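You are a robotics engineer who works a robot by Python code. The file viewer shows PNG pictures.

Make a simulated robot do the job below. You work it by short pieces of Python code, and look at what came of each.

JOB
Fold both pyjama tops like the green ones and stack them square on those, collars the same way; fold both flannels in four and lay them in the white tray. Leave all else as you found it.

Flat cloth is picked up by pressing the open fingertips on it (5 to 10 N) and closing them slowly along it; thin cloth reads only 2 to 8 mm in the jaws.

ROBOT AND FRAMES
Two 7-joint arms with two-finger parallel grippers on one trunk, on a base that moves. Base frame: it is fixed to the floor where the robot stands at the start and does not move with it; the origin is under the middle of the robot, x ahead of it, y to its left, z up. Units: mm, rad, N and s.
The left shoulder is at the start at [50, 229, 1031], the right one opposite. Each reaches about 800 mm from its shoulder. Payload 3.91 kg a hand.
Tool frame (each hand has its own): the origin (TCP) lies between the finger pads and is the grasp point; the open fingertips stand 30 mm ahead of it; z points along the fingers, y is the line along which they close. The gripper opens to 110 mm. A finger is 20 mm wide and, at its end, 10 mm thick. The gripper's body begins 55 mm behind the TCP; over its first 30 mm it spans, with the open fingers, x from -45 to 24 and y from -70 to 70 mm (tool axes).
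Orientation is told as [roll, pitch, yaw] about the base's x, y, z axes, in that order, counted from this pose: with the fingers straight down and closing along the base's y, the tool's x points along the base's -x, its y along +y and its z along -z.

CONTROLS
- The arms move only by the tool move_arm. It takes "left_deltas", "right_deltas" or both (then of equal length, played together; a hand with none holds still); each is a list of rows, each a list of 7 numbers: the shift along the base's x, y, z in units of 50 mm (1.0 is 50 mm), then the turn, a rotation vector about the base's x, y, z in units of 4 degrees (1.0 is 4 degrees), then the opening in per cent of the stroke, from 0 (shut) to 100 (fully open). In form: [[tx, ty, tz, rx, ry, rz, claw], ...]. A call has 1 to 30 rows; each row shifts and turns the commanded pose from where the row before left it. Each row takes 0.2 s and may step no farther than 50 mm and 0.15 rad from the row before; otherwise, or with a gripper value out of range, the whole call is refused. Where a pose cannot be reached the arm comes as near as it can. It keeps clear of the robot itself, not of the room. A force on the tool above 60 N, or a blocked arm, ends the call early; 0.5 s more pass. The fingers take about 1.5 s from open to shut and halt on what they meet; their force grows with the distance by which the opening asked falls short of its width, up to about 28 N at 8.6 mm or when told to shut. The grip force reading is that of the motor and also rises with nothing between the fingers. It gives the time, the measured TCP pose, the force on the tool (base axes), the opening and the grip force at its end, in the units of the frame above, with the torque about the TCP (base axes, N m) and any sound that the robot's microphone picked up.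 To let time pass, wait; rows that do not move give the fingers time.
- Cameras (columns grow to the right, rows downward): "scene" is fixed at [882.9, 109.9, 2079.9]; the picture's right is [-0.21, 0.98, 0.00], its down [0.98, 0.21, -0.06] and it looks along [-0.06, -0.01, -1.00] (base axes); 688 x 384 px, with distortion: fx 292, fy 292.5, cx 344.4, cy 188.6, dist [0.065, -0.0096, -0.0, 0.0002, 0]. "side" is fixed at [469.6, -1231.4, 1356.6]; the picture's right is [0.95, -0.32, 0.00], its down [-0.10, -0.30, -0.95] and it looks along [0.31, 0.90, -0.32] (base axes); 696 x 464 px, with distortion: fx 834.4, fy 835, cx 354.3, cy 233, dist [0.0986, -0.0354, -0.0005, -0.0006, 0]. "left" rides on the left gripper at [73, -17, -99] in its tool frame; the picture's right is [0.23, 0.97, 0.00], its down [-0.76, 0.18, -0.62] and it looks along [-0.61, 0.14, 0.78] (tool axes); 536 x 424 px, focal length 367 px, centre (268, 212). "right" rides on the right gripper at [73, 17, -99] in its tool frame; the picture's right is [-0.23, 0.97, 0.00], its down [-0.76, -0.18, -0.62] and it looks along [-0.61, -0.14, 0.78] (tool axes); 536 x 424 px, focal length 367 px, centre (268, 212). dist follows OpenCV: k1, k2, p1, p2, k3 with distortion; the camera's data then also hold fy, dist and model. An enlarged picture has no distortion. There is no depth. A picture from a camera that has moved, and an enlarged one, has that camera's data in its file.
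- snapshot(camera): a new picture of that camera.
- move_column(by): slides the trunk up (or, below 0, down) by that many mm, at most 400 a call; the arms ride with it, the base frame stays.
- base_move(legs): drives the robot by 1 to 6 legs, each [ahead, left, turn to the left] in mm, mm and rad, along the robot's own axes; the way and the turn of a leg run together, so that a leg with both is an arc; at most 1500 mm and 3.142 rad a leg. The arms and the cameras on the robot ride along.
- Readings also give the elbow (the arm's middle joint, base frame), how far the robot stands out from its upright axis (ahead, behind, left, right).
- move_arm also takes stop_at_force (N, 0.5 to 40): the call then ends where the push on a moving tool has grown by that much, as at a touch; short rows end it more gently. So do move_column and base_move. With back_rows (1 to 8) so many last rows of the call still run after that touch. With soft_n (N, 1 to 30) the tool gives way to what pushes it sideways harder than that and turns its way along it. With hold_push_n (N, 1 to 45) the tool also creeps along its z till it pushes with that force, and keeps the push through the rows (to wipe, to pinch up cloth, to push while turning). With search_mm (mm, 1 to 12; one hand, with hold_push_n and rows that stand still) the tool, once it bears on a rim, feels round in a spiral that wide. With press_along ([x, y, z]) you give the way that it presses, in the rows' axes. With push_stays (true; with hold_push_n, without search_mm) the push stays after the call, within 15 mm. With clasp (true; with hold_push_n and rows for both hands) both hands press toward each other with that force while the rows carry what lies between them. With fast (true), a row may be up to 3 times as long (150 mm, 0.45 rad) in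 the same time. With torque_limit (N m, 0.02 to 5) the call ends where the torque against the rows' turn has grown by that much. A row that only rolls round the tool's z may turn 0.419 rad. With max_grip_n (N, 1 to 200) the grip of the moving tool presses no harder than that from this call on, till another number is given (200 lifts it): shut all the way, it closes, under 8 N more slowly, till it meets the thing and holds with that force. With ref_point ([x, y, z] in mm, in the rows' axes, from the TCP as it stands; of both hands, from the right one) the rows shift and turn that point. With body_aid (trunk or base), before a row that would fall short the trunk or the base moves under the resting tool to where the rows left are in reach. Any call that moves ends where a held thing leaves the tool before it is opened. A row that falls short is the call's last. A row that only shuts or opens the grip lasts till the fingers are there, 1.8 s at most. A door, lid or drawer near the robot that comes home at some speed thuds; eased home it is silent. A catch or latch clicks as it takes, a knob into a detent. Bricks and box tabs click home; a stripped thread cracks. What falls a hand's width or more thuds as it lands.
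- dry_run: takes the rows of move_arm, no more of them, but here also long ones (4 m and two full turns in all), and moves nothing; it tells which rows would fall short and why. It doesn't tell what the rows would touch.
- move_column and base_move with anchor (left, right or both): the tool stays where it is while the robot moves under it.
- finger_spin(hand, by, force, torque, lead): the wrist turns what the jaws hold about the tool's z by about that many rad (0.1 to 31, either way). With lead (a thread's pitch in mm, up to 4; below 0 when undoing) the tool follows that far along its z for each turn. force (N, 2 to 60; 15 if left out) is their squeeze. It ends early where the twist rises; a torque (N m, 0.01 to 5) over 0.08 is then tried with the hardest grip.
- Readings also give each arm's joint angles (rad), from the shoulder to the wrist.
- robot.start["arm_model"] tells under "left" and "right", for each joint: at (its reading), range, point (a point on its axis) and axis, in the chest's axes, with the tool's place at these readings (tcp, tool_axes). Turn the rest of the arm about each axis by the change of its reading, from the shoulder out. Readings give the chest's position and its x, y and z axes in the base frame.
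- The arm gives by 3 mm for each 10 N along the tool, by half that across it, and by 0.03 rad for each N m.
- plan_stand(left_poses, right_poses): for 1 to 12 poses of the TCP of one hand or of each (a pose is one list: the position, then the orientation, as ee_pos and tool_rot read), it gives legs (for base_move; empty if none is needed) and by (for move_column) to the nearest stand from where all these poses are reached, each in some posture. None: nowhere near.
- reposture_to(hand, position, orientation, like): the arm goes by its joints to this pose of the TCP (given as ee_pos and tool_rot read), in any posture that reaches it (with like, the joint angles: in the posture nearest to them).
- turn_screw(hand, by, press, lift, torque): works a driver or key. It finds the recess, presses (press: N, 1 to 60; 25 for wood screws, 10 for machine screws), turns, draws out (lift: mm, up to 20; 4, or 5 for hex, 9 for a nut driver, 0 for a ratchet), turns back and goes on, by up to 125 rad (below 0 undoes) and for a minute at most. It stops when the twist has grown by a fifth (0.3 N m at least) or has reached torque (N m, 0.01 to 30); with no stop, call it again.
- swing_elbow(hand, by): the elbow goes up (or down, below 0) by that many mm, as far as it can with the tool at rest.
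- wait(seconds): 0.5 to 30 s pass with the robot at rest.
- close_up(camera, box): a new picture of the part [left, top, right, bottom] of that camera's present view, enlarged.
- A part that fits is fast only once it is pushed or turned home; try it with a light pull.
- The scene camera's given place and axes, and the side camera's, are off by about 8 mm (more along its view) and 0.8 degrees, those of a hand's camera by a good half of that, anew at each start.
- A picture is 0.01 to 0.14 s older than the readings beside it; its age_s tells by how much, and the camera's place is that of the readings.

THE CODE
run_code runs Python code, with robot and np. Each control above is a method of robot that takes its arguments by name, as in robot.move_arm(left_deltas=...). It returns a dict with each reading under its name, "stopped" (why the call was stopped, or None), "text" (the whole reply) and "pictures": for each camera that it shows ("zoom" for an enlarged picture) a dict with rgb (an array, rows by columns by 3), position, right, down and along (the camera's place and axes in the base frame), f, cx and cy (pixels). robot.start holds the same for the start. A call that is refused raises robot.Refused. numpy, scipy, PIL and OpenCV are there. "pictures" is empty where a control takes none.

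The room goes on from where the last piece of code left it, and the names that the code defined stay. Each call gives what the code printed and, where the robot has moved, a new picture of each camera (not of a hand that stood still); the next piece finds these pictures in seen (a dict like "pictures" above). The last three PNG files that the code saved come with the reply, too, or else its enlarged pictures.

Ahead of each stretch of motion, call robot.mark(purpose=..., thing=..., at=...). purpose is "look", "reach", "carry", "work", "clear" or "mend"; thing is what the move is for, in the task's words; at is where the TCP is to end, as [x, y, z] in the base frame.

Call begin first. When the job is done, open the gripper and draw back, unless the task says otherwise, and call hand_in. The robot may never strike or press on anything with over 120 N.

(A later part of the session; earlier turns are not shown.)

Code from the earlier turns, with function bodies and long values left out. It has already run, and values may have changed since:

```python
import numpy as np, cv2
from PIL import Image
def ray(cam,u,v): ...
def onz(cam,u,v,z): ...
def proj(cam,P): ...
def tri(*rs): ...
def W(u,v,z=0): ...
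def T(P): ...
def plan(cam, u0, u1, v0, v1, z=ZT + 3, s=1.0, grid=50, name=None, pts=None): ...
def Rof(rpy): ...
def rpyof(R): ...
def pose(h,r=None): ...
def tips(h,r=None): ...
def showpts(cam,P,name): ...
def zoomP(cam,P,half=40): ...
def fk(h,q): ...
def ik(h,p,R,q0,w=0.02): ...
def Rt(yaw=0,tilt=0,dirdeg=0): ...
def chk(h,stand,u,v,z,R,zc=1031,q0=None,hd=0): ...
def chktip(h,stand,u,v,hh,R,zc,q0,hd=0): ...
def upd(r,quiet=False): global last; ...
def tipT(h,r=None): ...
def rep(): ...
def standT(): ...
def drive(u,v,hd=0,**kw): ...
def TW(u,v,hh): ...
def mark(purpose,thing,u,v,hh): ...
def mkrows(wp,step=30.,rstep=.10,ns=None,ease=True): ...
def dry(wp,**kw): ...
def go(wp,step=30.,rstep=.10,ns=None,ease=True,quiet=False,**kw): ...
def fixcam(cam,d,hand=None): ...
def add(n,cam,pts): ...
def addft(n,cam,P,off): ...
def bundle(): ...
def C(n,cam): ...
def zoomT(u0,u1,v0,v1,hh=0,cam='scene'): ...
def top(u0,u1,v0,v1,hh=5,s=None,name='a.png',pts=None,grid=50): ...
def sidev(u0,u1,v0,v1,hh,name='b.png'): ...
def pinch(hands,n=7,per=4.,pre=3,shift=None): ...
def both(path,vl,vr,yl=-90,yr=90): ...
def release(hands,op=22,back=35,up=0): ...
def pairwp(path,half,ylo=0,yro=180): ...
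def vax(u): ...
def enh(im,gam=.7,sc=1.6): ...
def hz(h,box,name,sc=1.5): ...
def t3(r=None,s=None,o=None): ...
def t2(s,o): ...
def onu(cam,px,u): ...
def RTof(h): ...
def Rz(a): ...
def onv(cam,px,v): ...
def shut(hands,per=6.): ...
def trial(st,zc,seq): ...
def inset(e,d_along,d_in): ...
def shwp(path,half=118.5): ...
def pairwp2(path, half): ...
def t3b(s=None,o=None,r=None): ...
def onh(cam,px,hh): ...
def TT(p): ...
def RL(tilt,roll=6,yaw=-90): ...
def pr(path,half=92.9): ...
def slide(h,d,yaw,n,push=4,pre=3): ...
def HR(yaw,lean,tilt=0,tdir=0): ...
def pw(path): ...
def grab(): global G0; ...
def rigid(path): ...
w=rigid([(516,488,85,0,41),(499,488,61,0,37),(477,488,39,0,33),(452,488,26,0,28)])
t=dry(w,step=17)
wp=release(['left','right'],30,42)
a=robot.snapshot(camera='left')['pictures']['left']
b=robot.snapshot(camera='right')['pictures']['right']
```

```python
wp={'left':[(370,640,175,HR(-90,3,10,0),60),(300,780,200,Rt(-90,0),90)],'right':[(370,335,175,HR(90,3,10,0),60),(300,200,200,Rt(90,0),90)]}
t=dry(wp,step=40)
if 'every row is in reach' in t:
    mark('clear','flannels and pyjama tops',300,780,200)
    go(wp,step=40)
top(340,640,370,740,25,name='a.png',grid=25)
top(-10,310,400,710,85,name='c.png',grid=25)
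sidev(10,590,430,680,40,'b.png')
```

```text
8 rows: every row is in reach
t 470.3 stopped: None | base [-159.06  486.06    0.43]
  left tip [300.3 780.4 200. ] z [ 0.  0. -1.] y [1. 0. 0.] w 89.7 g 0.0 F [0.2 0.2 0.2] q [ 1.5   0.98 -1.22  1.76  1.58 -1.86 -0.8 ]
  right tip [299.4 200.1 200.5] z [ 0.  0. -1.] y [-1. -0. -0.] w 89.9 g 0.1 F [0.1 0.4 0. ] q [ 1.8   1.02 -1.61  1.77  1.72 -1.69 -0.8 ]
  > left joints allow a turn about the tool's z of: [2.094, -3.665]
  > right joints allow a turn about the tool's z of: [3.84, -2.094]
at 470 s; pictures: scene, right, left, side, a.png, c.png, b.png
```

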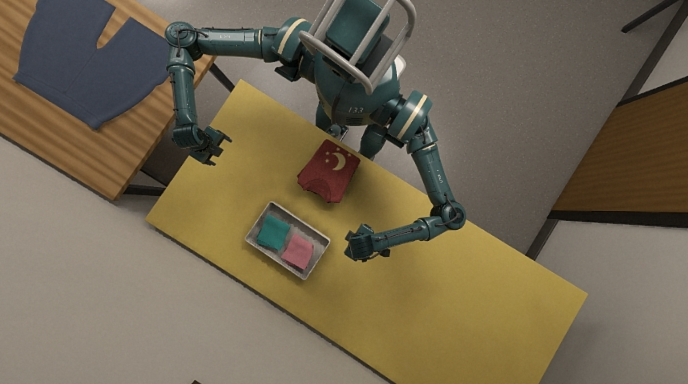

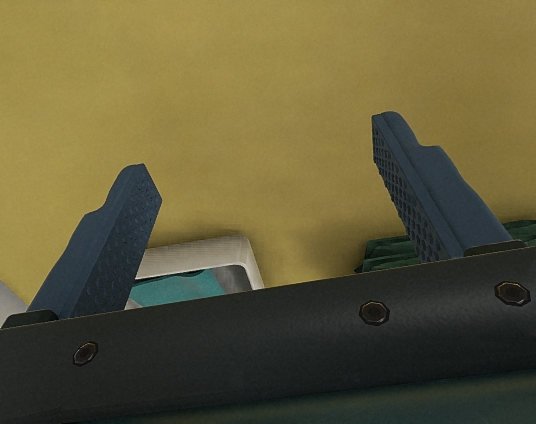

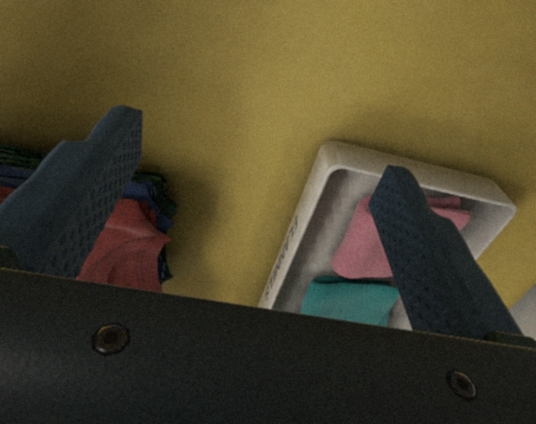

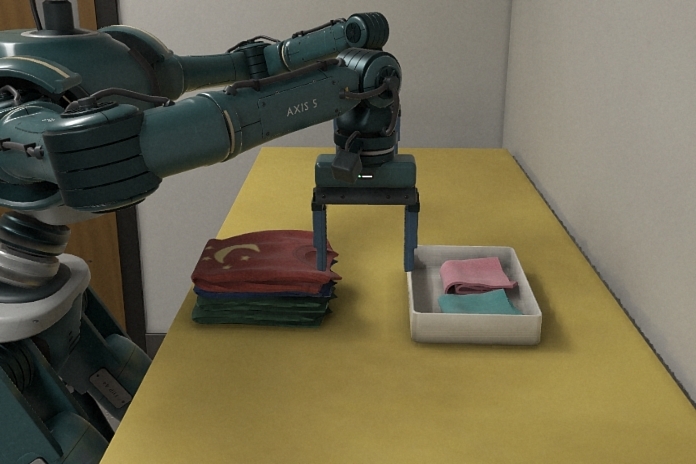

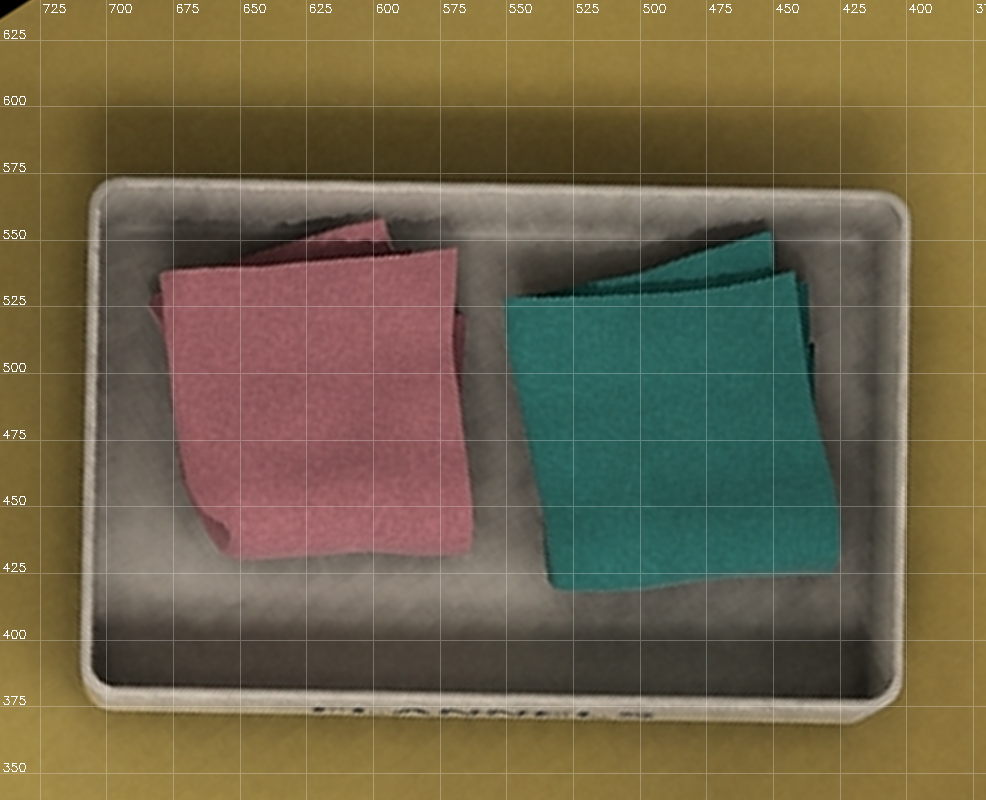

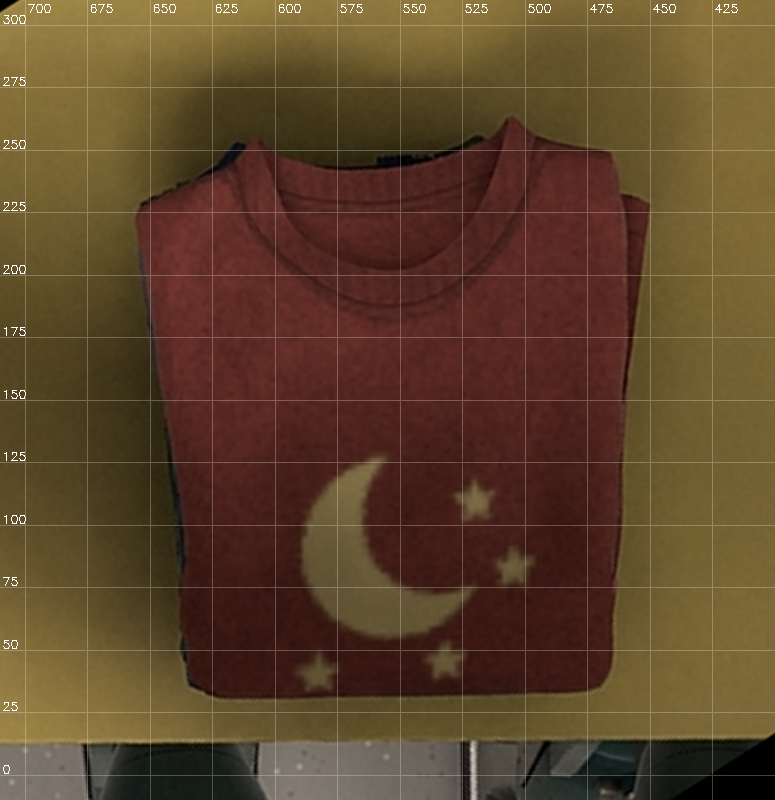

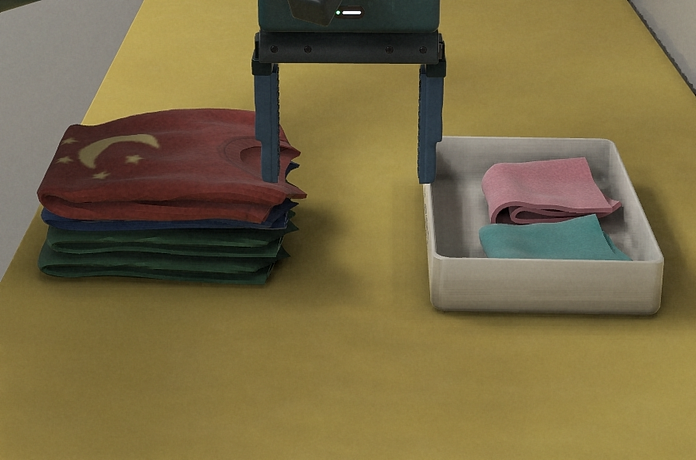

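```python
a=robot.start['pictures']['scene']['rgb'];b=robot.snapshot(camera='scene')['pictures']['scene']['rgb']
Image.fromarray(cv2.resize(np.vstack([a,b]),None,fx=1.5,fy=1.5,interpolation=cv2.INTER_CUBIC)).save('a.png')
```

```text
at 470 s; pictures: a.png
```

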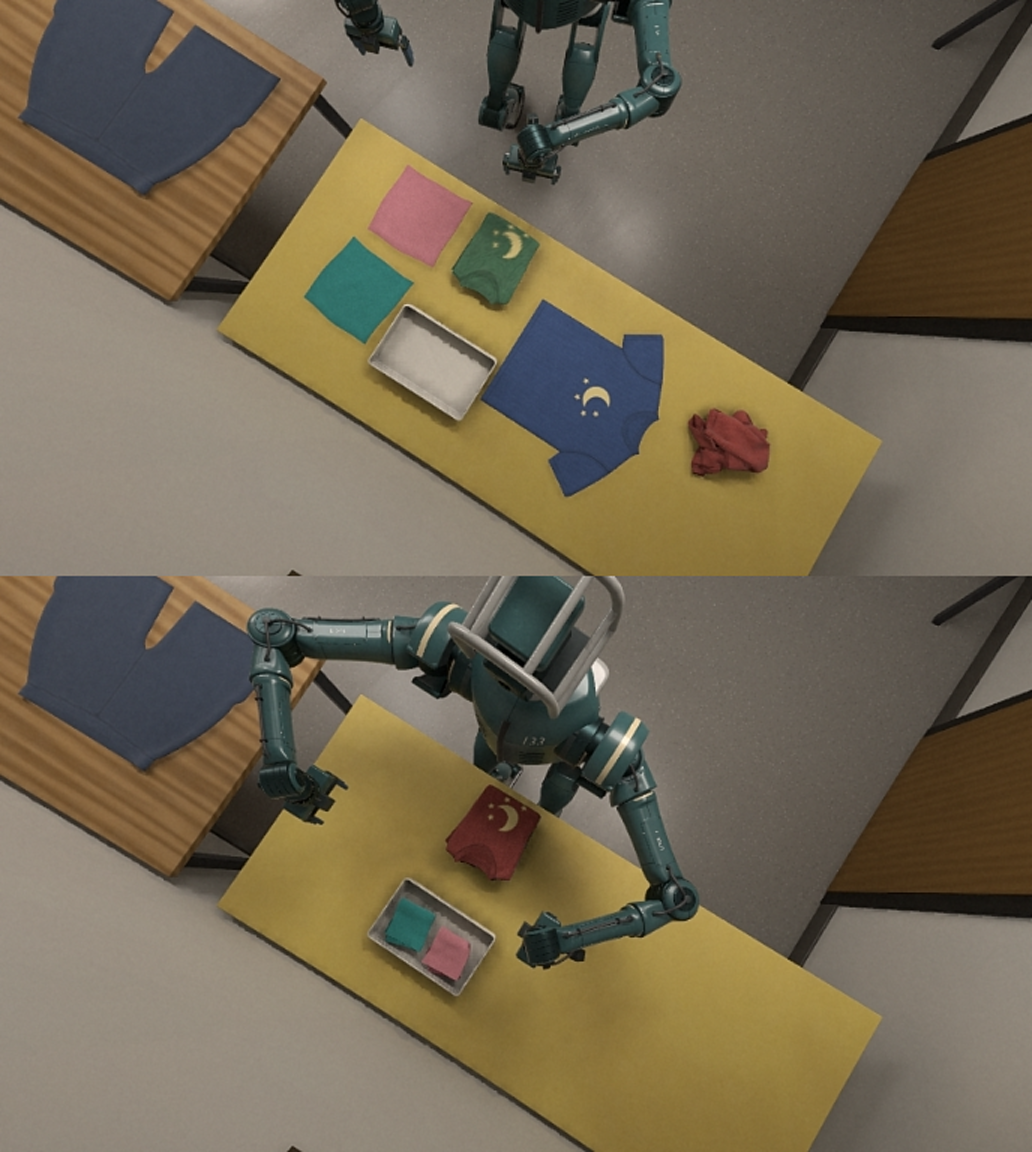

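Request:
hand_in()

```text
Handed in.
```

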